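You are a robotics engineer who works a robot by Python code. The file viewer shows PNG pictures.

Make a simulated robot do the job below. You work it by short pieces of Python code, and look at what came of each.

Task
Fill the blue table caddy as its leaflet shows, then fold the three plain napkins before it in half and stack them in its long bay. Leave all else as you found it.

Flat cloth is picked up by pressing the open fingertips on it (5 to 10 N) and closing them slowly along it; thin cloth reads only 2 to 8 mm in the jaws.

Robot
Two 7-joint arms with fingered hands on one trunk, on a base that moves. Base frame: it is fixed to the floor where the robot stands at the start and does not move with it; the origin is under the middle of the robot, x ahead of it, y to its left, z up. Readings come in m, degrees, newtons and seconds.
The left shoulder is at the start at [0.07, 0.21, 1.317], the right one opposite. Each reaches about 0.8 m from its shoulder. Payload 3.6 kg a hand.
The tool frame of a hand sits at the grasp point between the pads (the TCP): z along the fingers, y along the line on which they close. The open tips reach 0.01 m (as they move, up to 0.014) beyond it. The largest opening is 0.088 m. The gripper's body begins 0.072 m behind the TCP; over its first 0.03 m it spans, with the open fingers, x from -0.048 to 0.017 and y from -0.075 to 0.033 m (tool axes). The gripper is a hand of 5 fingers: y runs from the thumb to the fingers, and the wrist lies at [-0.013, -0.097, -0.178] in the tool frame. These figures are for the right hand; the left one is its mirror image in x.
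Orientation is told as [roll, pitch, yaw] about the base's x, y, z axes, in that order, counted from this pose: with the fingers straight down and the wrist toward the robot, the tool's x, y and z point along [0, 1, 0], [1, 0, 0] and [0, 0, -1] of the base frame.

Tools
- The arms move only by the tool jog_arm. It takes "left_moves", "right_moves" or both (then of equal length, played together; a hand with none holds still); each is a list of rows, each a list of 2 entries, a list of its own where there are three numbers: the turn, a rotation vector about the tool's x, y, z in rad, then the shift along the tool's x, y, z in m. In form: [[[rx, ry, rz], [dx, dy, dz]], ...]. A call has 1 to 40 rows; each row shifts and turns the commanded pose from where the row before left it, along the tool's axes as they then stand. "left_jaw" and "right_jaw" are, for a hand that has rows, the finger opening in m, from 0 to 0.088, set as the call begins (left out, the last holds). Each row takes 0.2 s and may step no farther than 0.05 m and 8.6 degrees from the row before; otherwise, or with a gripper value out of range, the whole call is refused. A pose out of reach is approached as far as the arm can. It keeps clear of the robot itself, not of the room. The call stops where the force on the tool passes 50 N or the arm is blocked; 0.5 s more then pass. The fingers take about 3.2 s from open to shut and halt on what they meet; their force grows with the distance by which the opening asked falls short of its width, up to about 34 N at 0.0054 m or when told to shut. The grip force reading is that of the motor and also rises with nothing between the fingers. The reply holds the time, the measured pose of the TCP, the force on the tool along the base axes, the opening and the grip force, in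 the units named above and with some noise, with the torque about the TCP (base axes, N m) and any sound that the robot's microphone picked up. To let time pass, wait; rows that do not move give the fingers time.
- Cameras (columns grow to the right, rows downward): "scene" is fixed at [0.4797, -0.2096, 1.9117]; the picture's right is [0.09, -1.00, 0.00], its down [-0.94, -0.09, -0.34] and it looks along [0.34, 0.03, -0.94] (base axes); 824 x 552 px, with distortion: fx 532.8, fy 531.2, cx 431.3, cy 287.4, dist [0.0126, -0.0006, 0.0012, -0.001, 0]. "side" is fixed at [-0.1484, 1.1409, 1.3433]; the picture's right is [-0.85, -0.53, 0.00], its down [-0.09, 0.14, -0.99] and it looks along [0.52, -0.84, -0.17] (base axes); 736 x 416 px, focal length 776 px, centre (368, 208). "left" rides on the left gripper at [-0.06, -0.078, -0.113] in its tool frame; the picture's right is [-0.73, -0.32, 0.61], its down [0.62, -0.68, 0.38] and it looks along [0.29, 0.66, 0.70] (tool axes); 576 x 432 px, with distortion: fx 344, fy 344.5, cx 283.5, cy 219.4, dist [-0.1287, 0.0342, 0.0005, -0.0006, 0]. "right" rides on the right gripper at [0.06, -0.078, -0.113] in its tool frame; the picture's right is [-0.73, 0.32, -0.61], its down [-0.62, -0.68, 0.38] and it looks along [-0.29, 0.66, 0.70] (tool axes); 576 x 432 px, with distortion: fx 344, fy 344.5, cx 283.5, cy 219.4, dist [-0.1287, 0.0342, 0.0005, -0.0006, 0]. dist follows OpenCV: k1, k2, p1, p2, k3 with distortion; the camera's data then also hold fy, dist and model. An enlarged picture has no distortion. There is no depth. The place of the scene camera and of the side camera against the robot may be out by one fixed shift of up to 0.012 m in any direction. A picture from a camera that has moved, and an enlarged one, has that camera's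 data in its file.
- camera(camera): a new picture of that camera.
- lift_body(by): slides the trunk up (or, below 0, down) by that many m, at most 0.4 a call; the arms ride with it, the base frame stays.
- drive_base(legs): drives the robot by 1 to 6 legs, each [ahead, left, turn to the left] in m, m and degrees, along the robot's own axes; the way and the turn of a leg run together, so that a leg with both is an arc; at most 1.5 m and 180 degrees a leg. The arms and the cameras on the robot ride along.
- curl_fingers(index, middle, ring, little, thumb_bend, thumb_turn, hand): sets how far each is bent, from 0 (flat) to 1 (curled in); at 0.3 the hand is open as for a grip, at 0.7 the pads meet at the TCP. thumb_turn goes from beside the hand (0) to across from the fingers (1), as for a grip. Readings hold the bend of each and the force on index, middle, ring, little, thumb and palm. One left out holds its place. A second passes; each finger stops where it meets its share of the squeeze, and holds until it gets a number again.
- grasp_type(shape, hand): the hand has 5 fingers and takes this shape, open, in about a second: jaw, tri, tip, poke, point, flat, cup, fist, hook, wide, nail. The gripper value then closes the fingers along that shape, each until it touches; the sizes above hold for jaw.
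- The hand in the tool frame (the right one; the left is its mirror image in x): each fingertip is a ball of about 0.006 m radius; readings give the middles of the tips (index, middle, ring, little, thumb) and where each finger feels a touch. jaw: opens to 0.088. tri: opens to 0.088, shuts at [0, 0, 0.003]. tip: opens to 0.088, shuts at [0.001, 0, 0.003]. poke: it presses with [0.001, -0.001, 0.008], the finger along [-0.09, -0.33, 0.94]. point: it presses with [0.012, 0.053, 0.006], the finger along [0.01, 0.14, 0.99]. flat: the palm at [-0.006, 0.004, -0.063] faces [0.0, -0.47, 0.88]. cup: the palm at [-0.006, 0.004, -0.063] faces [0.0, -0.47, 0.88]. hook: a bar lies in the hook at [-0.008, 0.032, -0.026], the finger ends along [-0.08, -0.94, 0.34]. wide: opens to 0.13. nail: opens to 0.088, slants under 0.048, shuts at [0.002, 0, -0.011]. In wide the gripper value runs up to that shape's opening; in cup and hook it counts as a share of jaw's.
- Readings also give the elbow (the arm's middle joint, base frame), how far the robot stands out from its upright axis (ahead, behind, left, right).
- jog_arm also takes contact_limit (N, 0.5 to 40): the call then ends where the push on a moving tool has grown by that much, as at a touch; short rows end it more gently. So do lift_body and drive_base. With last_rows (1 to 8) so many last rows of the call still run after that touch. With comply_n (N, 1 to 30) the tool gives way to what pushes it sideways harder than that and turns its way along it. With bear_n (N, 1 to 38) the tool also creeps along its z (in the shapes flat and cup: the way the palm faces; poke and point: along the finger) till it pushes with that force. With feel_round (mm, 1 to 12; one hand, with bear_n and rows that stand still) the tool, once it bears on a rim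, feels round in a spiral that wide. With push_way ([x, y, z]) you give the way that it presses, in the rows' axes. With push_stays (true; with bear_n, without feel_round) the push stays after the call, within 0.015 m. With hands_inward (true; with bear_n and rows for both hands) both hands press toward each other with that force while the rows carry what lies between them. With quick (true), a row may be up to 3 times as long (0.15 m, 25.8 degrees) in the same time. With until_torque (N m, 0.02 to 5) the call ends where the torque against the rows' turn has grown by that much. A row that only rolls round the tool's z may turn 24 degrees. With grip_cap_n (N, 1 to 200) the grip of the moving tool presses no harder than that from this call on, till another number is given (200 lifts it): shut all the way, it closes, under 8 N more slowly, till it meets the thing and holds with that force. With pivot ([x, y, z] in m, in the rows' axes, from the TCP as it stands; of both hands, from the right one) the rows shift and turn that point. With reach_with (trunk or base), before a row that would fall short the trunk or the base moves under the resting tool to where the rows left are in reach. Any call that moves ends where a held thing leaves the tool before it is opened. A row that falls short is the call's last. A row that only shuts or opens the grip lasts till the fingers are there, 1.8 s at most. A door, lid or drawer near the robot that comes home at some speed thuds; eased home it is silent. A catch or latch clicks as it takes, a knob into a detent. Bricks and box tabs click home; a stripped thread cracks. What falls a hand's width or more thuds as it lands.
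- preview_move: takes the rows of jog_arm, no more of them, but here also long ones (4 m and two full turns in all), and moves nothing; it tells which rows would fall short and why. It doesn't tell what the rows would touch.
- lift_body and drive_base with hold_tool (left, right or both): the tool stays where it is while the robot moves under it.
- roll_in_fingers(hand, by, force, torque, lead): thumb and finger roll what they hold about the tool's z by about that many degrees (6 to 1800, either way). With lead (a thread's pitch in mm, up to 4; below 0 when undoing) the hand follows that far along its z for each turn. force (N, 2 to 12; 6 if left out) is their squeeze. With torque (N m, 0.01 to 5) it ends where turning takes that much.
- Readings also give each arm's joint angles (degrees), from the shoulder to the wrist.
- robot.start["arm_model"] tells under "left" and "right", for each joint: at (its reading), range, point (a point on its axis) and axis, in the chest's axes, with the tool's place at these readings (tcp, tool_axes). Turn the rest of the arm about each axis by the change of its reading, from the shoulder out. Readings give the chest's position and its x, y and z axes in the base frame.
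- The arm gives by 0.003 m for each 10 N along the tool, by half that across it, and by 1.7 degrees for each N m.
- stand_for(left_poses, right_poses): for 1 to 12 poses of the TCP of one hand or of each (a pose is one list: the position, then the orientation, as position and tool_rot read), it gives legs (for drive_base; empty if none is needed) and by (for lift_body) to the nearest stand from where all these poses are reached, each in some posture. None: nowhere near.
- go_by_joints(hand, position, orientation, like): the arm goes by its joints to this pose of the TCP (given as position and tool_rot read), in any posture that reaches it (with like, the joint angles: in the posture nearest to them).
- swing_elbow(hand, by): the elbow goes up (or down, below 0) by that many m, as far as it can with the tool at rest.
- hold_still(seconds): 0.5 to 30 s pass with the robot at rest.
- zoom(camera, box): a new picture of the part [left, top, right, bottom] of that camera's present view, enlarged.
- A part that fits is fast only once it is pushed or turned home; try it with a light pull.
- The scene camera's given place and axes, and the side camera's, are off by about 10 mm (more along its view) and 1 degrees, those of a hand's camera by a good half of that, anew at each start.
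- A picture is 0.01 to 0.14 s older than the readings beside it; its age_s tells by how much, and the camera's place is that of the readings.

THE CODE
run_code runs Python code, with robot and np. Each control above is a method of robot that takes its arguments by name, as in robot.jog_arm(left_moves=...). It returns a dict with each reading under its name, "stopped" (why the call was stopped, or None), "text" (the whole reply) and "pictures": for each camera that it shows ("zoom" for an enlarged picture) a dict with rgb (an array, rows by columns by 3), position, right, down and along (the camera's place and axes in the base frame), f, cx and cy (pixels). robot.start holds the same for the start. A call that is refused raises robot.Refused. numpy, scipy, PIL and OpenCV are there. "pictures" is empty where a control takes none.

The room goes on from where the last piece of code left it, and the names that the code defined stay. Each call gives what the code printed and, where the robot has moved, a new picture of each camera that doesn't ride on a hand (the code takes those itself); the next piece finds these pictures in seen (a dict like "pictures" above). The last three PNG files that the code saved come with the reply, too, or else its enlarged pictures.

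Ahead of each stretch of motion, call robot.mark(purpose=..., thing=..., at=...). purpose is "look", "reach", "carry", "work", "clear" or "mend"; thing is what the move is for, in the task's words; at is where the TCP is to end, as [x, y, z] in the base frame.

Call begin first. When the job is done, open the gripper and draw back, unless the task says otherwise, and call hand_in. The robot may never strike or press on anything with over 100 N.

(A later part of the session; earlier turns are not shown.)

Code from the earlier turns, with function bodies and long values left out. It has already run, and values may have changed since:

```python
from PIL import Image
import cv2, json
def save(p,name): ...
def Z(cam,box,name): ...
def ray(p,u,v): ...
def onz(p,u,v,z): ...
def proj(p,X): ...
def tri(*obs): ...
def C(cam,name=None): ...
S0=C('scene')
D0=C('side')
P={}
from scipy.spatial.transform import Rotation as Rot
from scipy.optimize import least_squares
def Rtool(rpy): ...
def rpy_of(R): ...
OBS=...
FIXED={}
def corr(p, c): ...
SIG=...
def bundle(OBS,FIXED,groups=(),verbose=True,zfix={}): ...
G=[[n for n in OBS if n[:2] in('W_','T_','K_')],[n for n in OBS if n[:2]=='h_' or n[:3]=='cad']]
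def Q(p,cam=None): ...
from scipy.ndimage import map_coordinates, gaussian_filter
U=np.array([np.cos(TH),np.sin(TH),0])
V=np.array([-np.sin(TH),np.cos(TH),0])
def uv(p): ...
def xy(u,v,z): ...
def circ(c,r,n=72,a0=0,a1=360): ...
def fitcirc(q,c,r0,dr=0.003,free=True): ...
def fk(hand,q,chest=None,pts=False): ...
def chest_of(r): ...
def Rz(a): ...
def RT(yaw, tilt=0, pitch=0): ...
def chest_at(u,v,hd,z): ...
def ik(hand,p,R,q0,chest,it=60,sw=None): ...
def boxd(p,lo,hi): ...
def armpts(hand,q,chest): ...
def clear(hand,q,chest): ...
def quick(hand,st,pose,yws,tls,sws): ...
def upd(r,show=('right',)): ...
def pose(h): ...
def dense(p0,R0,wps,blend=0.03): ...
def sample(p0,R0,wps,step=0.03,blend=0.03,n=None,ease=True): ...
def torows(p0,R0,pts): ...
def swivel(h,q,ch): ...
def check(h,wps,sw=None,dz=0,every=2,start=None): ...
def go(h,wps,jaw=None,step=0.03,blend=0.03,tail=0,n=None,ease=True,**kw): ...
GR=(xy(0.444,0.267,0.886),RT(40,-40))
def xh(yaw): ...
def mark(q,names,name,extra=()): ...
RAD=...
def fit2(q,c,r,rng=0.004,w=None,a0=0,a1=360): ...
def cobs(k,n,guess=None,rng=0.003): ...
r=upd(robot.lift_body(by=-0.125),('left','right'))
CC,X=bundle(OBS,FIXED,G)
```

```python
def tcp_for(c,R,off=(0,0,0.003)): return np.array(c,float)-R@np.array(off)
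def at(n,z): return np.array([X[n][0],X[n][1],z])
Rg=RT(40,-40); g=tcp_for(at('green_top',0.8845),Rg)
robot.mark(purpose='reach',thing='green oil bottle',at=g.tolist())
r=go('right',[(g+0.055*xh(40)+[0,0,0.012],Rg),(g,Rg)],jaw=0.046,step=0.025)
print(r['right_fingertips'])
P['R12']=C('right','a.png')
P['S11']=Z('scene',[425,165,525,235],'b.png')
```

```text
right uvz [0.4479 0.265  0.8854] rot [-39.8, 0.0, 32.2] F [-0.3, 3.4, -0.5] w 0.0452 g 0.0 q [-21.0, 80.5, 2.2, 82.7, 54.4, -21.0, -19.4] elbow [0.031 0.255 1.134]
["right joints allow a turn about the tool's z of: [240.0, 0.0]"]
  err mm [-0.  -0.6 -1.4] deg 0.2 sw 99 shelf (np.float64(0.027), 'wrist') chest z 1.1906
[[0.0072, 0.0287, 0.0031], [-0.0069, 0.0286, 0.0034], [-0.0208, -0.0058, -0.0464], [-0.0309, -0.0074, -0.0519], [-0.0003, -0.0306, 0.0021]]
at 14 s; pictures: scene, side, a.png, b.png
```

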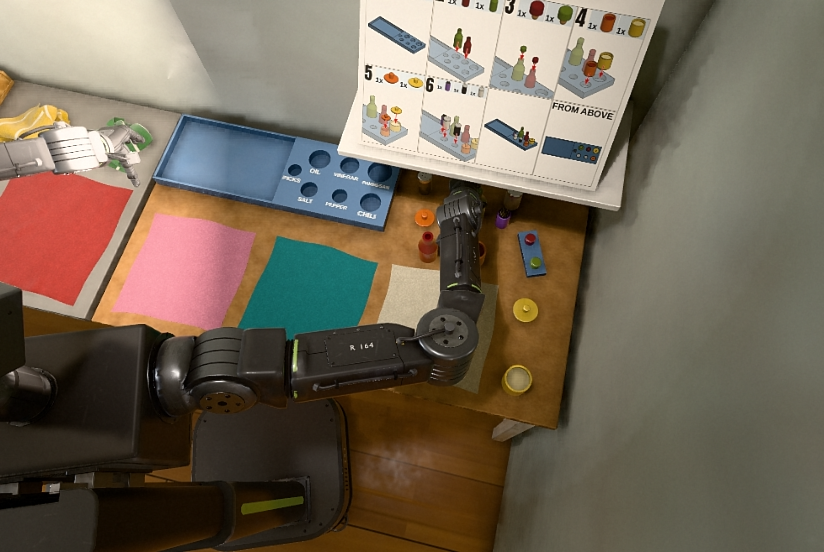

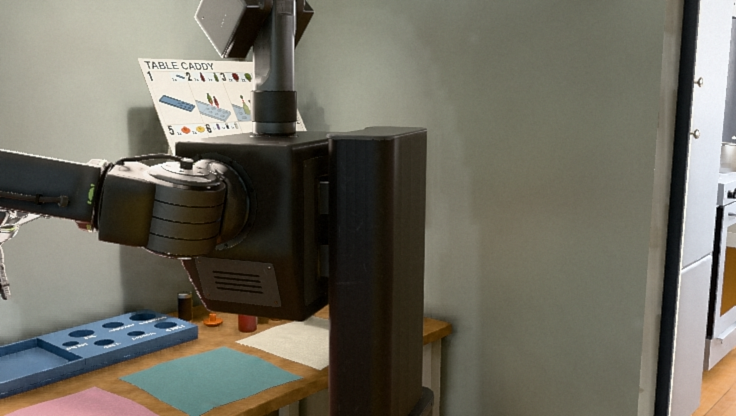

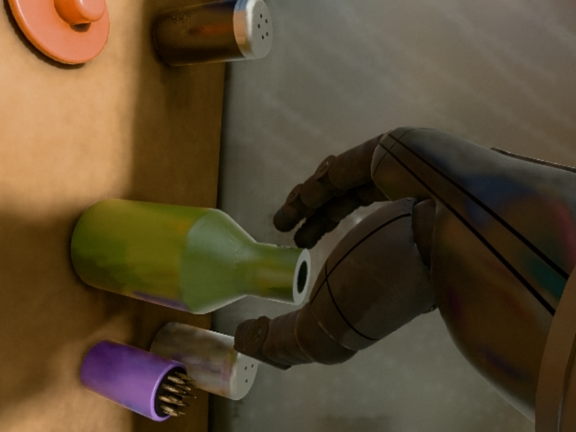

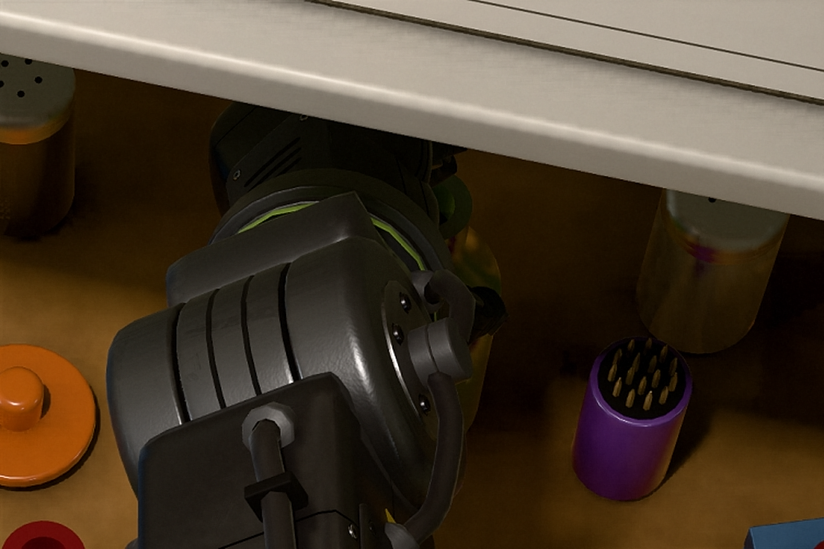

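```python
ZT=0.780
PROF={'green':[(0.0232,0),(0.0246,0.002),(0.0246,0.072),(0.0119,0.094),(0.0119,0.115)],
      'red':[(0.0203,0),(0.0217,0.002),(0.0217,0.058),(0.0119,0.079),(0.0119,0.100)],
      'opot':[(0.022,0),(0.0233,0.002),(0.0233,0.0534)],'ypot':[(0.0264,0),(0.0277,0.002),(0.0277,0.0537)],
      'pep':[(0.0155,0),(0.0168,0.002),(0.0168,0.065)],'salt':[(0.0175,0),(0.0188,0.002),(0.0188,0.065)],'picks':[(0.0135,0),(0.0148,0.002),(0.0148,0.052)]}
def frame(ax):
    ax=np.array(ax,float);ax/=np.linalg.norm(ax);a=np.cross(ax,[0,1,0.]);a/=np.linalg.norm(a);return a,np.cross(ax,a),ax
def ring(b,ax,r,h,n=64):
    e1,e2,e3=frame(ax);a=np.linspace(0,2*np.pi,n,endpoint=False)
    return np.array(b)+h*e3+r*(np.cos(a)[:,None]*e1+np.sin(a)[:,None]*e2)
def overlay(q,models,name,scale=1):
    im=cv2.resize(q['rgb'],None,fx=scale,fy=scale,interpolation=cv2.INTER_CUBIC) if scale!=1 else q['rgb'].copy()
    for b,ax,prof in models:
        for r_,h in prof:
            px=(proj(q,ring(b,ax,r_,h))+0.5)*scale-0.5
            cv2.polylines(im,[np.round(px*16).astype(np.int32)],True,(255,0,255),1,cv2.LINE_AA,4)
    Image.fromarray(im).save(name)
UP=np.array([0,0,1.])
P['Ra']=Z('right',[55,150,335,360],'a.png')
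overlay(Q('Ra'),[(at('green_top',ZT),UP,PROF['green'])],'a.png',2)
ZERO=[[0,0,0],[0,0,0]]
r=upd(robot.jog_arm(right_moves=[ZERO]*2,right_jaw=0.0,grip_cap_n=18)); print(r['right_fingertips'],r['right_finger forces'])
P['Rb']=Z('right',[55,150,335,360],'b.png')
overlay(Q('Rb'),[(at('green_top',ZT),UP,PROF['green'])],'b.png',2)
```

```text
right uvz [0.448  0.2652 0.8858] rot [-39.8, 0.0, 32.2] F [0.1, 3.0, 0.3] w 0.0145 g 18.3 q [-21.0, 80.5, 2.3, 82.7, 54.5, -21.0, -19.4] elbow [0.031 0.255 1.134]
["right joints allow a turn about the tool's z of: [240.0, 0.0]"]
[[0.008, 0.0143, 0.0036], [-0.007, 0.0125, 0.0032], [-0.0208, -0.0059, -0.0517], [-0.0308, -0.0062, -0.0565], [0.0, -0.0157, 0.0017]] [9.5, 8.8, 0.0, 0.0, 16.8, 0.0]
at 16 s; pictures: scene, side, a.png, b.png
```

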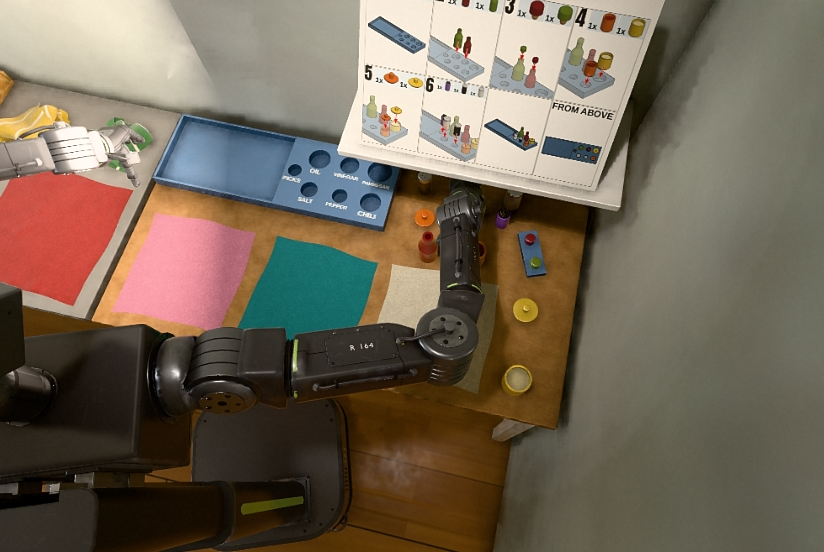

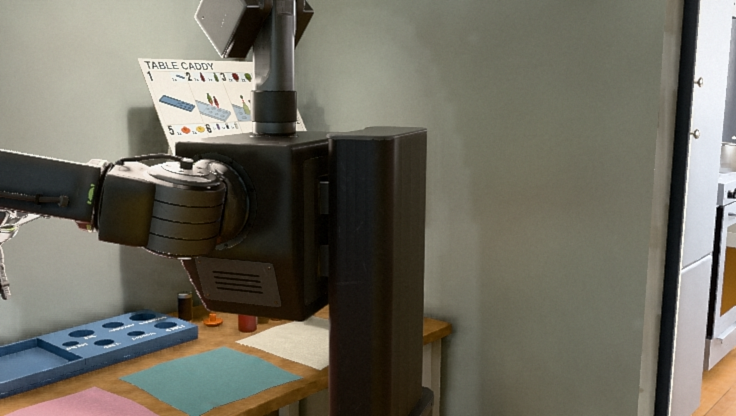

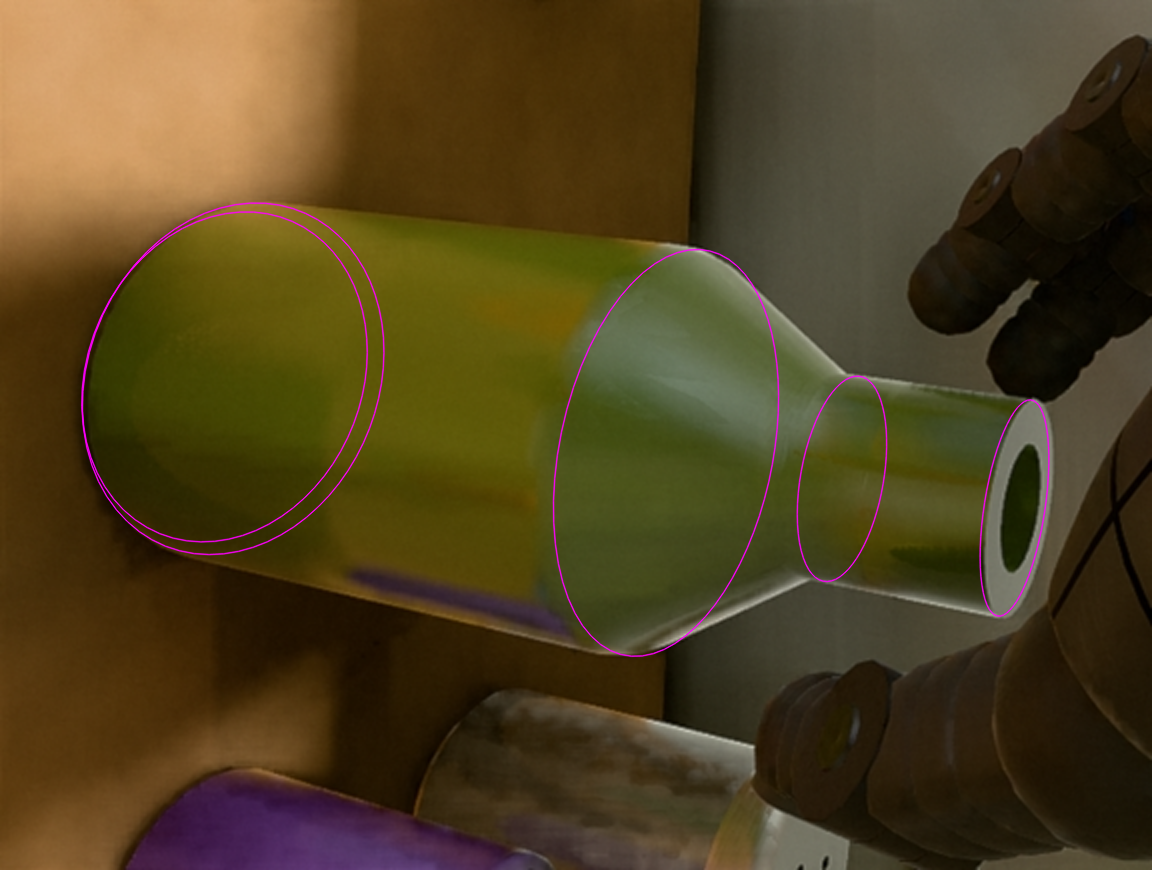

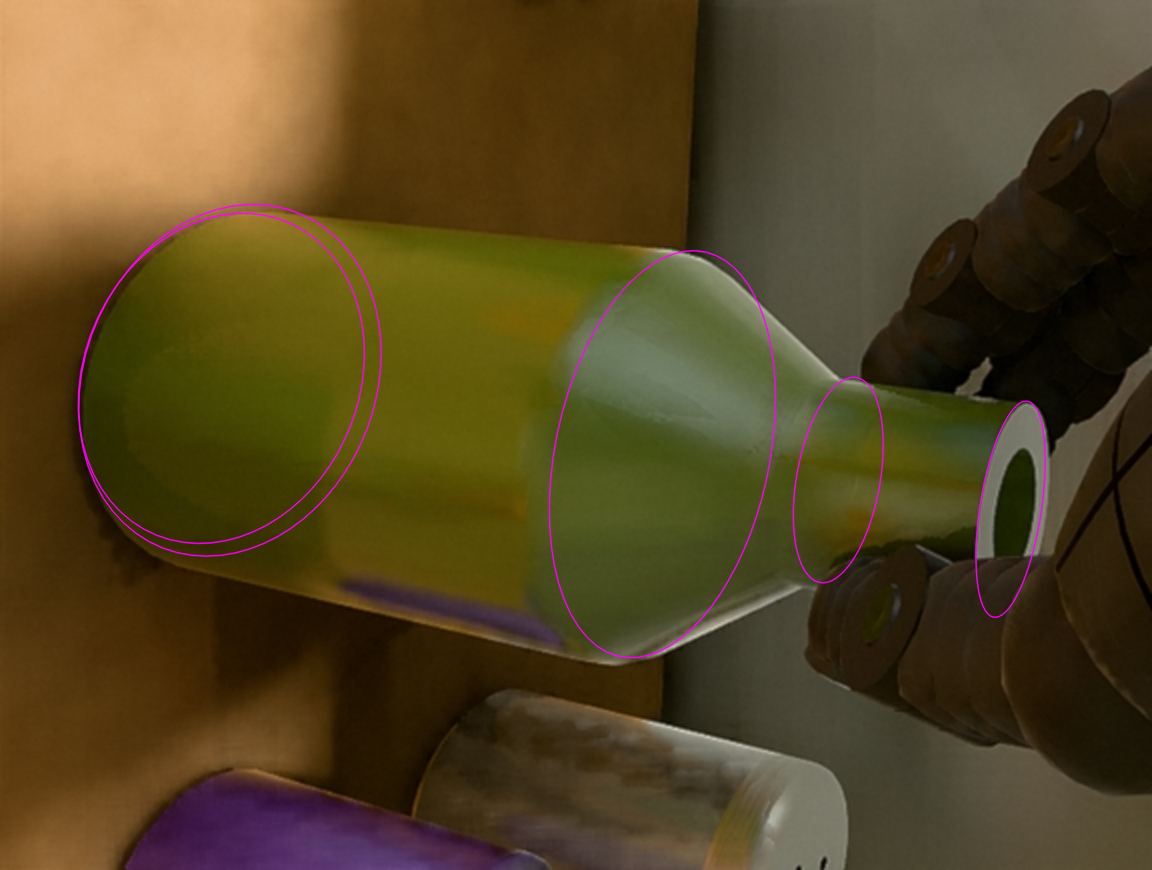

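```python
def sil(q,b,ax,prof,n=14,ends=True):
    # silhouette sample points (3D) of a solid of revolution, as short polylines
    e1,e2,e3=frame(ax); cam=np.array(q['position']); segs=[]
    d=cam-np.array(b); dh=d@e3; dp=d-dh*e3; D=np.linalg.norm(dp); a=dp/D; c=np.cross(e3,a)
    for (r0_,h0),(r1,h1) in zip(prof[:-1],prof[1:]):
        if h1-h0<0.004 or abs(r1-r0_)>0.002: continue
        an=np.arccos(r0_/D)
        for s in(-1,1):
            segs.append(np.array([np.array(b)+h*e3+r0_*(np.cos(an)*a+s*np.sin(an)*c) for h in np.linspace(h0+0.002,h1-0.003,max(4,int((h1-h0)/0.002)))]))
    if ends:
        r_,h=prof[1] if prof[1][1]<0.004 else prof[0]; an=np.linspace(-1.1,1.1,20)
        segs.append(np.array(b)+h*e3+r_*(np.cos(an)[:,None]*a+np.sin(an)[:,None]*c))
        r_,h=prof[-1]; an=np.linspace(0,2*np.pi,30,endpoint=False)
        segs.append(np.array(b)+h*e3+r_*(np.cos(an)[:,None]*a+np.sin(an)[:,None]*c))
    return segs
def fitobj(qs,b0,ax0,prof,search=(12,6,3),sig_p=0.003,sig_a=0.06,pivot_h=None,segf=None):
    if isinstance(qs,dict): qs=[qs]
    segf=segf or sil
    ims=[gaussian_filter(np.sqrt(q['rgb'].astype(float)),(1,1,0)) for q in qs]
    e1,e2,e3=frame(ax0); ph=prof[-1][1]-0.01 if pivot_h is None else pivot_h; c0=np.array(b0)+ph*e3
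    def mk(x):
        ax=e3+x[3]*e1+x[4]*e2; ax/=np.linalg.norm(ax); return c0+x[:3]-ph*ax,ax
    x=np.zeros(5)
    for S in search:
        T=[]
        for q,im in zip(qs,ims):
            ms=[proj(q,s) for s in segf(q,*mk(x),prof)]
            m=np.vstack(ms); t=np.vstack([np.gradient(s,axis=0) for s in ms]); nn=np.stack([t[:,1],-t[:,0]],1); nn/=np.linalg.norm(nn,axis=1)[:,None]+1e-9
            o=np.arange(-S-1,S+1.01,0.5); pp=m[:,None]+o[None,:,None]*nn[:,None]
            v=np.stack([map_coordinates(im[...,k],[pp[...,1],pp[...,0]],order=1,mode='nearest') for k in range(3)],-1)
            gm=np.linalg.norm(v[:,4:]-v[:,:-4],axis=-1); oo=o[2:-2]
            j=np.argmax(gm*np.exp(-0.5*(oo/S)**2),1); w=np.clip(gm[np.arange(len(j)),j]/0.8,0,1)
            w*=(m[:,0]>2)&(m[:,1]>2)&(m[:,0]<im.shape[1]-3)&(m[:,1]<im.shape[0]-3)
            T.append((m+oo[j][:,None]*nn,nn,w))
        def res(x):
            rr=[w*np.sum((np.vstack([proj(q,s) for s in segf(q,*mk(x),prof)])-tg)*nn,1) for q,(tg,nn,w) in zip(qs,T)]
            return np.r_[np.concatenate(rr),x[:3]/sig_p,x[3:]/sig_a]
        s=least_squares(res,x,loss='cauchy',f_scale=max(S/4,0.8),x_scale=[1e-3]*3+[1e-2]*2); x=s.x
    b,ax=mk(x)
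    print('fit: base uvz',uv(b),'tilt(u,v) deg',np.degrees([ax@U,ax@V]).round(2),'shift mm',(x[:3]*1000).round(1),'med res %.2f'%np.median(np.abs(s.fun[:-5])))
    return b,ax
def intool(b,ax,h='right'): p,R=pose(h); return R.T@(b-p),R.T@ax
def inworld(H,h='right'): p,R=pose(h); return p+R@H[0],R@H[1]
def place_pose(H,base,R):
    ax=R@H[1]; c=np.cross(ax,UP); R2=Rot.from_rotvec(c/max(np.linalg.norm(c),1e-9)*np.arcsin(min(1,np.linalg.norm(c)))).as_matrix()@R
    return np.array(base)-R2@H[0],R2
PROF['green']=[(0.0232,0),(0.0246,0.002),(0.0246,0.0705),(0.0119,0.0925),(0.0119,0.1153)]
fitobj(Q('Ra'),at('green_top',ZT),UP,PROF['green'])
b,ax=fitobj(Q('Rb'),at('green_top',ZT),UP,PROF['green']); H=intool(b,ax); print(H)
W=[(xy(0.435,0.27,0.898),Rg),(xy(0.408,0.295,0.93),Rg),(xy(0.408,0.45,0.935),RT(35,-40)),(xy(0.43,0.60,0.938),RT(25,-40)),place_pose(H,at('h_oil',0.822),RT(20,-40))]
check('right',W)
```

```text
fit: base uvz [0.4479 0.2642 0.7811] tilt(u,v) deg [-0.72  0.33] shift mm [-2.5  1.   1.1] med res 0.37
fit: base uvz [0.4486 0.263  0.7824] tilt(u,v) deg [-2.84  1.07] shift mm [-5.6  1.6  2.2] med res 0.43
(array([ 0.0646, -0.001 ,  0.0808]), array([-0.6038, -0.026 , -0.7967]))
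0 [0.442 0.268 0.892] e0.000 [-27.  81.   8.  85.  53. -22. -18.] sw99 {'shelf': (0.025, 'wrist'), 'wall': (0.16, 'flange')}
2 [0.413 0.291 0.924] e0.000 [-42.  73.  33.  98.  48. -34. -19.] sw88 {'shelf': (0.023, 'wrist'), 'wall': (0.189, 'flange')}
4 [0.408 0.344 0.932] e0.000 [-36.  74.  26. 107.  36. -42.  -3.] sw87 {'shelf': (0.024, 'wrist'), 'wall': (0.192, 'elbow')}
6 [0.408 0.402 0.933] e0.000 [-13.  85.  -5. 112.  27. -48.  19.] sw96 {'shelf': (0.022, 'wrist'), 'wall': (0.193, 'flange')}
8 [0.41  0.46  0.935] e0.000 [  9.  68. -17. 115.  22. -66.  10.] sw75 {'shelf': (0.019, 'wrist'), 'wall': (0.191, 'flange')}
10 [0.418 0.517 0.936] e0.000 [ 23.  54. -25. 113.  14. -79.   8.] sw61 {'shelf': (0.023, 'wrist'), 'wall': (0.18, 'flange')}
12 [0.426 0.575 0.937] e0.023 [ 49.  54. -57. 108.  16. -81.  26.] sw73 {'shelf': (0.047, 'fore'), 'wall': (0.168, 'flange')}
14 [0.456 0.619 0.933] e0.002 [ 74.  47. -88.  95.  27. -81.  40.] sw89 {'shelf': (0.023, 'fore'), 'wall': (0.136, 'flange')}
16 [0.495 0.649 0.927] e0.000 [ 75.  38. -87.  79.  29. -78.  38.] sw88 {'shelf': (0.016, 'fore'), 'wall': (0.093, 'flange')}
17 [0.502 0.654 0.925] e0.000 [ 75.  36. -87.  76.  30. -77.  37.] sw87 {'shelf': (0.016, 'fore'), 'wall': (0.085, 'flange')}
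every row is in reach
right fingertips at the last pose, as now bent (base frame): [[1.192, 0.13, 0.915], [1.192, 0.119, 0.925], [1.171, 0.137, 0.978], [1.172, 0.132, 0.987], [1.164, 0.119, 0.922]]
at 16 s; pictures: scene, side
```

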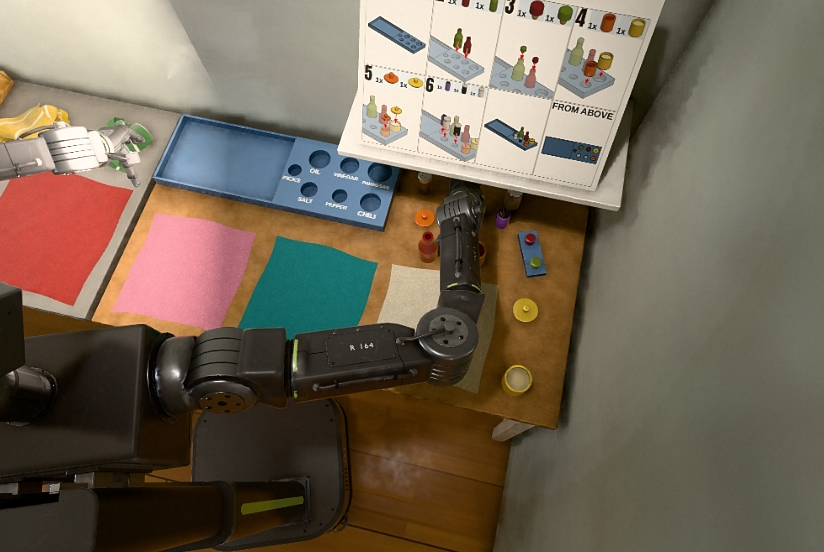

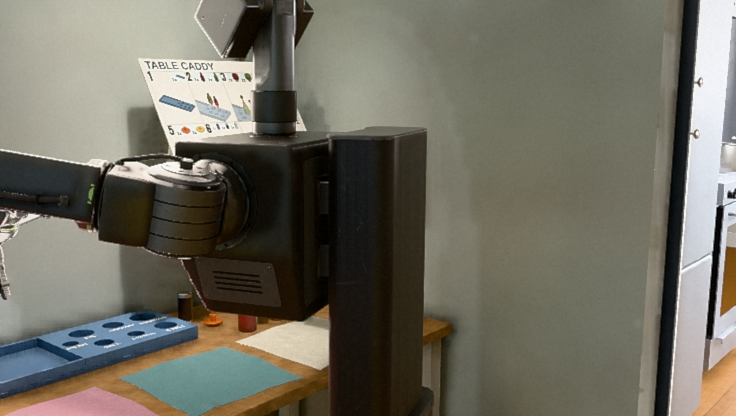

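```python
b,ax=fitobj(Q('Rb'),at('green_top',ZT),UP,PROF['green'],sig_p=0.00005,sig_a=0.0005); H=intool(b,ax)
for y1,y2 in [(45,35),(50,45)]:
    W=[(xy(0.435,0.27,0.898),Rg),(xy(0.408,0.295,0.928),Rg),(xy(0.408,0.45,0.932),RT(y1,-40)),(xy(0.43,0.60,0.934),RT(y1,-40)),place_pose(H,at('h_oil',0.822),RT(y2,-40))]
    check('right',W)
```

```text
fit: base uvz [0.4494 0.263  0.78  ] tilt(u,v) deg [-0.07  0.52] shift mm [-0.  -0.1  0. ] med res 0.80
0 [0.442 0.268 0.891] e0.000 [-27.  81.   8.  85.  53. -22. -18.] sw99 {'shelf': (0.025, 'wrist'), 'wall': (0.16, 'flange')}
2 [0.413 0.291 0.922] e0.000 [-42.  73.  33.  98.  48. -34. -19.] sw88 {'shelf': (0.024, 'wrist'), 'wall': (0.189, 'flange')}
4 [0.408 0.344 0.929] e0.000 [-38.  74.  28. 106.  40. -39.  -8.] sw87 {'shelf': (0.026, 'wrist'), 'wall': (0.191, 'elbow')}
6 [0.408 0.401 0.931] e0.000 [-28.  82.  12. 111.  31. -42.   8.] sw94 {'shelf': (0.025, 'wrist'), 'wall': (0.195, 'flange')}
8 [0.409 0.459 0.932] e0.000 [  3.  75. -14. 114.  28. -52.   5.] sw83 {'shelf': (0.024, 'wrist'), 'wall': (0.194, 'flange')}
10 [0.418 0.516 0.933] e0.000 [ 16.  62. -22. 114.  23. -63.   0.] sw69 {'shelf': (0.016, 'wrist'), 'wall': (0.186, 'flange')}
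12 [0.426 0.573 0.934] e0.000 [ 26.  51. -28. 112.  18. -71.  -2.] sw59 {'shelf': (0.036, 'wrist'), 'wall': (0.177, 'flange')}
14 [0.453 0.619 0.932] e0.000 [ 34.  40. -33. 103.  11. -75.  -2.] sw52 {'shelf': (0.06, 'fore'), 'wall': (0.15, 'flange')}
16 [0.49  0.651 0.928] e0.000 [ 42.  31. -36.  89.   5. -76.   0.] sw46 {'shelf': (0.072, 'fore'), 'wall': (0.111, 'flange')}
17 [0.496 0.656 0.928] e0.000 [ 43.  29. -36.  86.   5. -76.   1.] sw46 {'shelf': (0.075, 'fore'), 'wall': (0.104, 'flange')}
every row is in reach
right fingertips at the last pose, as now bent (base frame): [[1.185, 0.136, 0.918], [1.188, 0.126, 0.928], [1.161, 0.139, 0.98], [1.163, 0.135, 0.988], [1.16, 0.118, 0.925]]
0 [0.442 0.268 0.891] e0.000 [-27.  81.   8.  85.  53. -22. -18.] sw99 {'shelf': (0.025, 'wrist'), 'wall': (0.16, 'flange')}
2 [0.413 0.291 0.922] e0.000 [-42.  73.  33.  98.  48. -34. -19.] sw88 {'shelf': (0.024, 'wrist'), 'wall': (0.189, 'flange')}
4 [0.408 0.344 0.929] e0.000 [-39.  74.  29. 106.  42. -38. -11.] sw87 {'shelf': (0.026, 'wrist'), 'wall': (0.191, 'elbow')}
6 [0.408 0.401 0.931] e0.000 [-32.  80.  17. 111.  35. -39.   1.] sw93 {'shelf': (0.026, 'wrist'), 'wall': (0.195, 'elbow')}
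8 [0.409 0.459 0.932] e0.000 [-41. 101.  13. 114.  21. -35.  34.] sw114 {'shelf': (0.024, 'wrist'), 'wall': (0.194, 'flange')}
10 [0.418 0.516 0.933] e0.000 [-55. 114.  24. 114.  18. -40.  48.] sw121 {'shelf': (0.016, 'wrist'), 'wall': (0.186, 'flange')}
12 [0.426 0.572 0.934] e0.000 [-62. 124.  31. 112.  21. -45.  55.] sw125 {'shelf': (0.026, 'fore'), 'wall': (0.178, 'flange')}
14 [0.452 0.619 0.932] e0.000 [-66. 136.  34. 104.  27. -45.  59.] sw129 {'shelf': (0.025, 'fore'), 'wall': (0.151, 'flange')}
16 [0.49  0.651 0.928] e0.021 [-66. 147.  30.  91.  35. -40.  64.] sw138 {'shelf': (0.039, 'fore'), 'wall': (0.108, 'flange')}
17 [0.496 0.656 0.928] e0.037 [-66. 147.  31.  89.  36. -39.  62.] sw137 {'shelf': (0.04, 'fore'), 'wall': (0.098, 'flange')}
every row is in reach
right fingertips at the last pose, as now bent (base frame): [[1.182, 0.138, 0.918], [1.187, 0.128, 0.928], [1.158, 0.136, 0.979], [1.161, 0.133, 0.988], [1.161, 0.116, 0.924]]
at 16 s; pictures: scene, side
```

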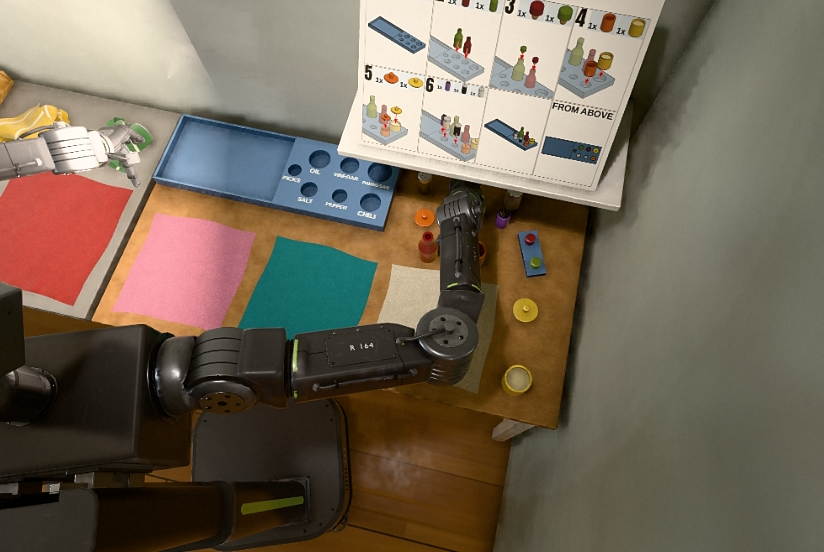

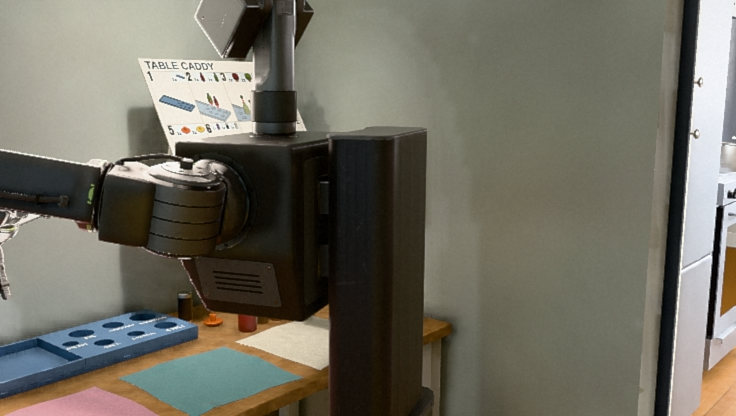

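```python
robot.mark(purpose='carry',thing='green oil bottle',at=place_pose(H,at('h_oil',0.788),RT(35,-40))[0].tolist())
r=upd(robot.swing_elbow(hand='right',by=-0.06)); print(swivel('right',r['right_joint angles'],chest_of(r)))
W=[(xy(0.435,0.27,0.898),Rg),(xy(0.408,0.295,0.928),Rg),(xy(0.405,0.45,0.931),RT(45,-40)),(xy(0.41,0.56,0.933),RT(45,-40)),place_pose(H,at('h_oil',0.821),RT(35,-40))]
check('right',W)
r=go('right',W[:3],step=0.025)
P['Rc']=Z('right',[55,150,335,360],'a.png')
overlay(Q('Rc'),[(*inworld(H),PROF['green'])],'a.png',2)
check('right',W[3:])
```

```text
right uvz [0.4468 0.2651 0.886 ] rot [-39.9, 0.2, 32.3] F [0.3, 3.2, 0.5] w 0.0145 g 18.2 q [-15.3, 67.0, 12.8, 83.0, 54.8, -32.8, -37.3] elbow [0.013 0.267 1.074]
77.92925916321515
0 [0.441 0.268 0.892] e0.000 [-17.  67.  15.  85.  54. -34. -36.] sw78 {'shelf': (0.025, 'wrist'), 'wall': (0.161, 'flange')}
2 [0.413 0.291 0.923] e0.000 [-28.  64.  29.  98.  48. -41. -30.] sw74 {'shelf': (0.024, 'wrist'), 'wall': (0.189, 'flange')}
4 [0.407 0.345 0.929] e0.000 [-25.  64.  24. 106.  41. -47. -21.] sw73 {'shelf': (0.026, 'wrist'), 'wall': (0.196, 'flange')}
6 [0.406 0.402 0.93 ] e0.000 [-16.  64.  13. 112.  34. -52. -13.] sw72 {'shelf': (0.027, 'wrist'), 'wall': (0.197, 'flange')}
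8 [0.405 0.46  0.931] e0.000 [ -3.  62.  -0. 115.  28. -58.  -8.] sw68 {'shelf': (0.028, 'wrist'), 'wall': (0.198, 'flange')}
10 [0.408 0.517 0.932] e0.000 [ 10.  55. -12. 116.  21. -67.  -7.] sw60 {'shelf': (0.025, 'wrist'), 'wall': (0.195, 'flange')}
12 [0.42  0.571 0.932] e0.000 [ 21.  46. -21. 113.  15. -74.  -7.] sw52 {'shelf': (0.041, 'wrist'), 'wall': (0.183, 'flange')}
14 [0.458 0.614 0.93 ] e0.000 [ 31.  36. -27. 101.   8. -76.  -6.] sw45 {'shelf': (0.063, 'fore'), 'wall': (0.144, 'flange')}
16 [0.491 0.65  0.927] e0.000 [ 39.  27. -30.  88.   2. -76.  -4.] sw40 {'shelf': (0.081, 'fore'), 'wall': (0.11, 'flange')}
17 [0.496 0.656 0.927] e0.000 [ 41.  26. -31.  86.   1. -76.  -4.] sw40 {'shelf': (0.084, 'fore'), 'wall': (0.104, 'flange')}
every row is in reach
right fingertips at the last pose, as now bent (base frame): [[1.186, 0.136, 0.918], [1.189, 0.125, 0.929], [1.163, 0.141, 0.982], [1.164, 0.136, 0.992], [1.162, 0.118, 0.925]]
right uvz [0.4056 0.4499 0.9303] rot [-40.0, -0.3, 37.2] F [-0.6, 2.6, -2.6] w 0.0143 g 18.4 q [-6.4, 61.2, 4.0, 115.4, 28.9, -57.5, -10.6] elbow [0.023 0.287 1.043]
["right joints allow a turn about the tool's z of: [150.0, -70.0]"]
  err mm [ 0.6 -0.1 -0.7] deg 0.3 sw 67 shelf (np.float64(0.03), 'wrist') chest z 1.191
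0 [0.406 0.459 0.931] e0.000 [ -3.  60.   1. 115.  28. -59. -10.] sw66 {'shelf': (0.028, 'wrist'), 'wall': (0.198, 'flange')}
2 [0.408 0.51  0.932] e0.000 [  8.  55.  -9. 116.  22. -66.  -8.] sw60 {'shelf': (0.025, 'wrist'), 'wall': (0.195, 'flange')}
4 [0.417 0.567 0.933] e0.000 [ 19.  46. -19. 114.  15. -74.  -8.] sw51 {'shelf': (0.04, 'wrist'), 'wall': (0.186, 'flange')}
6 [0.456 0.612 0.93 ] e0.000 [ 31.  35. -25. 101.   7. -77.  -7.] sw44 {'shelf': (0.064, 'fore'), 'wall': (0.146, 'flange')}
8 [0.49  0.65  0.927] e0.000 [ 39.  27. -29.  88.   1. -76.  -5.] sw39 {'shelf': (0.083, 'fore'), 'wall': (0.11, 'flange')}
9 [0.496 0.656 0.927] e0.000 [ 40.  25. -30.  86.   1. -76.  -4.] sw38 {'shelf': (0.086, 'fore'), 'wall': (0.104, 'flange')}
every row is in reach
right fingertips at the last pose, as now bent (base frame): [[1.186, 0.137, 0.918], [1.189, 0.126, 0.928], [1.162, 0.142, 0.982], [1.164, 0.137, 0.991], [1.161, 0.119, 0.924]]
at 20 s; pictures: scene, side, a.png
```

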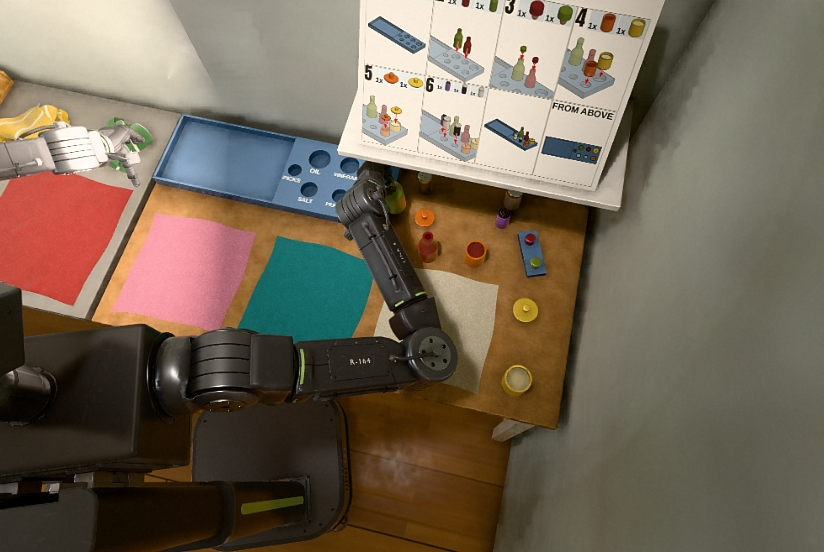

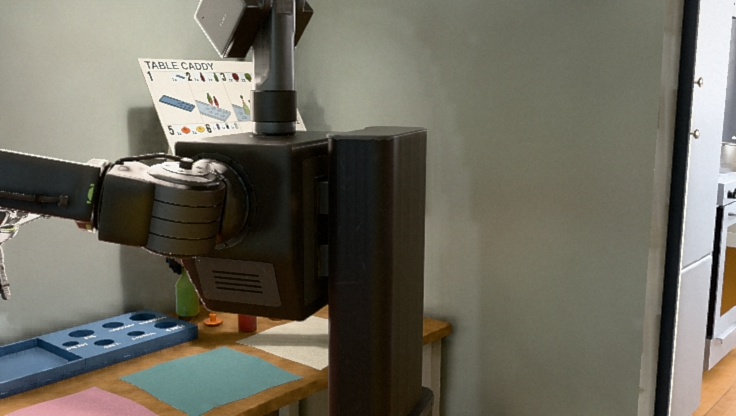

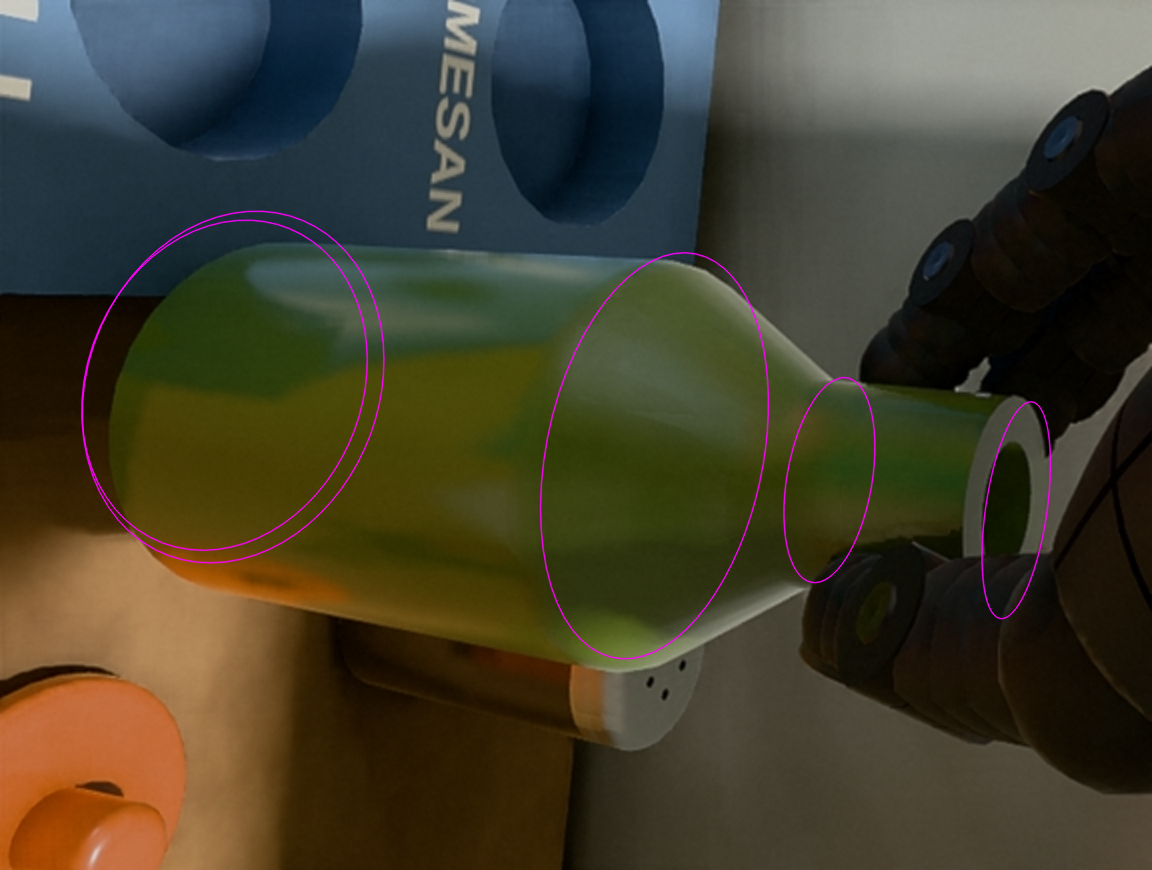

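```python
def zoom_on(cam,pt,half,key,name=None):
    full={'scene':S0,'side':D0}.get(cam) or robot.camera(camera=cam)['pictures'][cam]
    u,v=proj(corr(full,CC[cam]),pt)[0]; hh,ww=full['rgb'].shape[:2]; hw=half*ww/hh
    u=np.clip(u,hw,ww-hw); v=np.clip(v,half,hh-half)
    p=robot.zoom(camera=cam,box=[int(u-hw),int(v-half),int(u+hw),int(v+half)])['pictures']['zoom']; P[key]=p
    if name: save(p,name)
    return Q(key)
b0,ax0=inworld(H); mid=b0+0.05*ax0
qs=zoom_on('scene',mid,45,'Sx'); qd=zoom_on('side',mid,40,'Dx'); P['Rx']=Z('right',[55,150,335,360],'a.png'); qr=Q('Rx')
ax1=Rot.from_rotvec(pose('right')[1][:,1]*np.radians(7)).as_matrix()@ax0
for sgn in (1,-1):
    ax1=Rot.from_rotvec(pose('right')[1][:,1]*np.radians(7*sgn)).as_matrix()@ax0; b1=b0+0.104*ax0-0.104*ax1
    b,ax=fitobj([qr,qd,qs],b1,ax1,PROF['green'],search=(20,10,5,3),sig_p=0.001,sig_a=0.1)
    if sgn==1: keep=(b,ax)
overlay(qr,[(*keep,PROF['green']),(b,ax,PROF['green'][:1])],'a.png',2);overlay(qs,[(*keep,PROF['green'])],'b.png');overlay(qd,[(*keep,PROF['green'])],'c.png')
```

```text
fit: base uvz [0.399  0.4533 0.8244] tilt(u,v) deg [ 3.89 -2.4 ] shift mm [-0.8  0.4 -0.5] med res 0.57
fit: base uvz [0.4128 0.4436 0.8245] tilt(u,v) deg [-4.22  3.  ] shift mm [-1.7  0.4 -0.5] med res 0.55
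at 20 s; pictures: a.png, b.png, c.png
```

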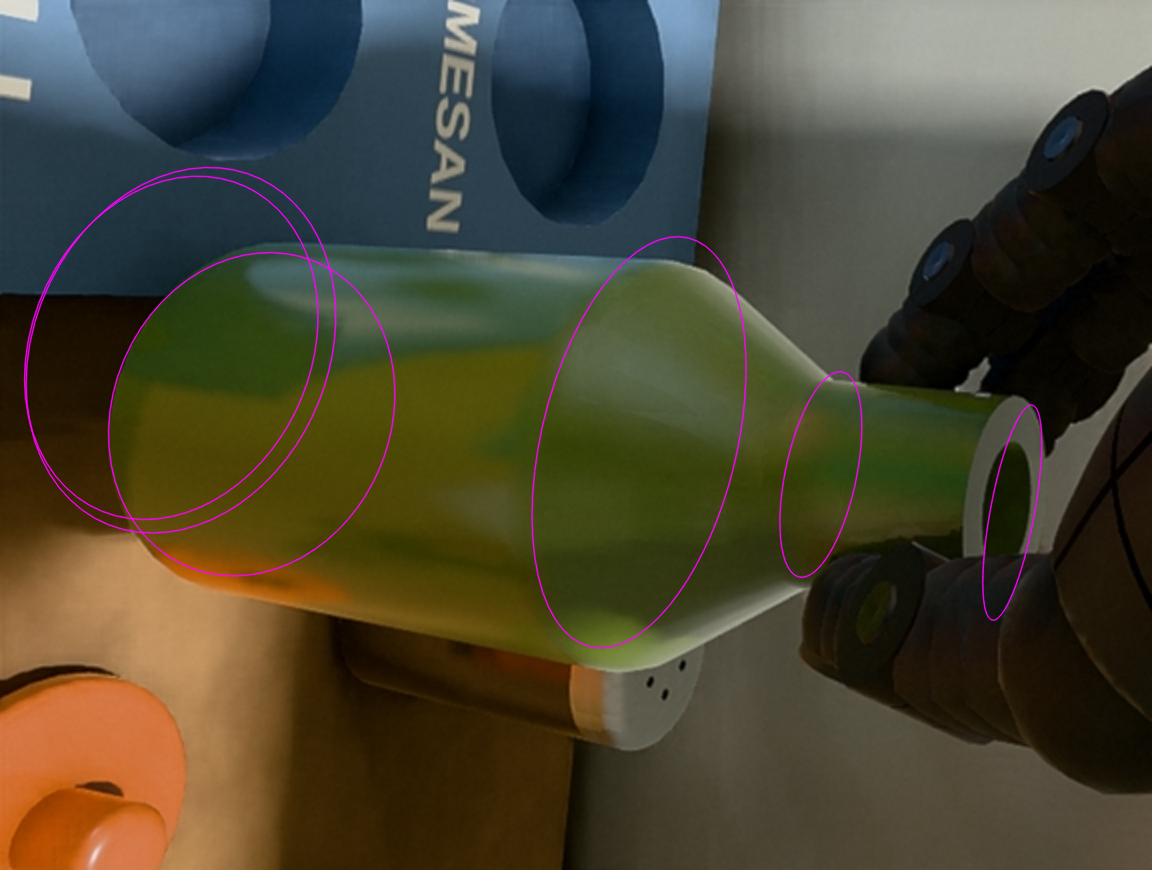

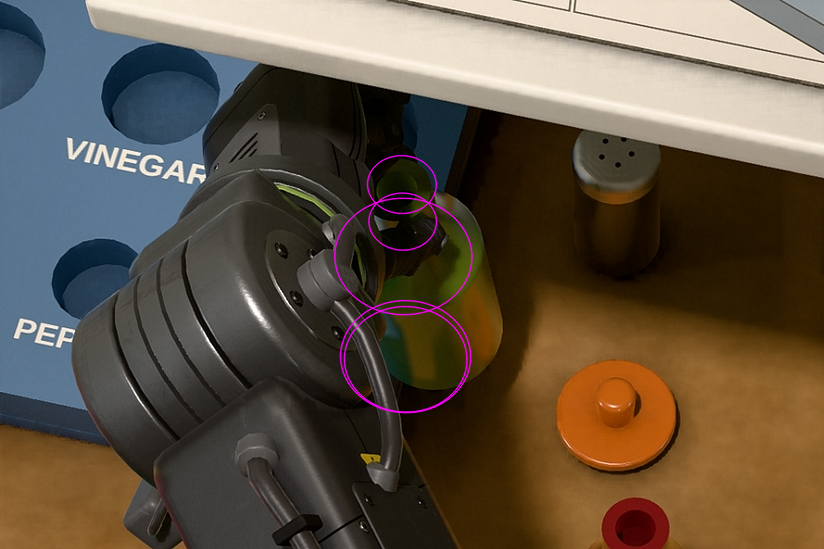

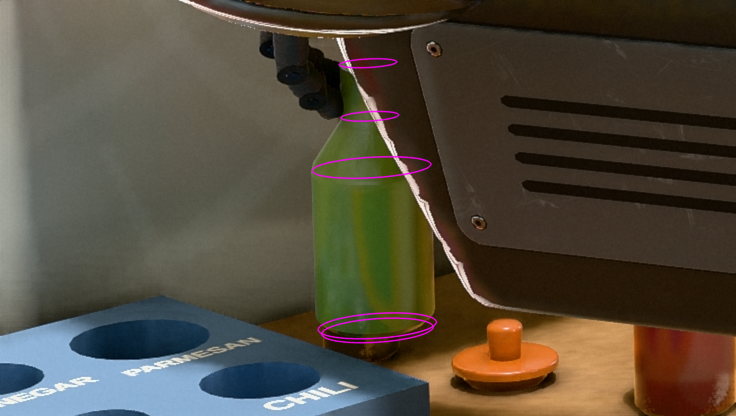

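```python
H=intool(b,ax); print(H)
pf,Rf=place_pose(H,at('h_oil',0.820),RT(35,-40))
pm,Rm=place_pose(H,xy(0.415,0.56,0.826),RT(45,-40))
W=[(pm,Rm),(pf,Rf)]
check('right',W,every=3)
r=go('right',W,step=0.025)
def measure(H,prof,cams=('right','side','scene'),hole=None,**kw):
    b0,ax0=inworld(H); mid=b0+0.4*prof[-1][1]*ax0; qs=[]
    for c in cams: qs.append(zoom_on(c,mid,{'right':105,'left':60,'side':36,'scene':42}[c],{'right':'Rx','left':'Lx','side':'Dx','scene':'Sx'}[c]))
    a=dict(search=(20,10,5,3),sig_p=0.0005,sig_a=0.1); a.update(kw)
    b,ax=fitobj(qs,b0,ax0,prof,**a)
    for q,nm in zip(qs,'abc'):
        overlay(q,[(b,ax,prof)]+([(X[hole],UP,[(RAD[hole],0)])] if hole else []),nm+'.png',2 if q['rgb'].shape[1]<600 else 1)
    if hole: print('base - hole mm',((uv(b)-uv(X[hole]))*1000).round(1))
    return intool(b,ax)
H2=measure(H,PROF['green'],hole='h_oil'); print(H2)
```

```text
(array([0.0606, 0.0001, 0.0872]), array([-0.572 , -0.0101, -0.8202]))
0 [0.406 0.459 0.93 ] e0.000 [ -3.  60.   1. 115.  28. -59. -10.] sw66 {'shelf': (0.027, 'wrist'), 'wall': (0.197, 'flange')}
3 [0.414 0.539 0.932] e0.000 [ 15.  51. -14. 114.  24. -71.  -9.] sw56 {'shelf': (0.014, 'wrist'), 'wall': (0.184, 'flange')}
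6 [0.459 0.611 0.929] e0.000 [ 32.  36. -25. 100.  14. -77.  -7.] sw44 {'shelf': (0.048, 'fore'), 'wall': (0.136, 'flange')}
9 [0.498 0.656 0.926] e0.000 [ 42.  26. -30.  84.   6. -76.  -4.] sw39 {'shelf': (0.072, 'fore'), 'wall': (0.096, 'flange')}
every row is in reach
right fingertips at the last pose, as now bent (base frame): [[1.187, 0.136, 0.917], [1.19, 0.125, 0.927], [1.167, 0.137, 0.982], [1.169, 0.132, 0.991], [1.162, 0.118, 0.923]]
right uvz [0.498  0.6565 0.9254] rot [-34.7, 1.0, 27.6] F [-0.4, 2.6, -2.2] w 0.0143 g 17.7 q [41.7, 26.3, -28.9, 85.0, 6.5, -76.6, -4.9] elbow [0.154 0.491 0.998]
["right joints allow a turn about the tool's z of: [100.0, -80.0]"]
  err mm [-0.1  0.8 -0.8] deg 0.5 sw 39 shelf (np.float64(0.072), 'fore') chest z 1.191
fit: base uvz [0.5003 0.6528 0.8192] tilt(u,v) deg [-1.46  2.08] shift mm [ 0.4  0.7 -0.1] med res 0.46
base - hole mm [ 3.  -2.3  7.3]
(array([0.0568, 0.0016, 0.0898]), array([-0.5322, -0.0173, -0.8465]))
at 23 s; pictures: scene, side, a.png, b.png, c.png
```

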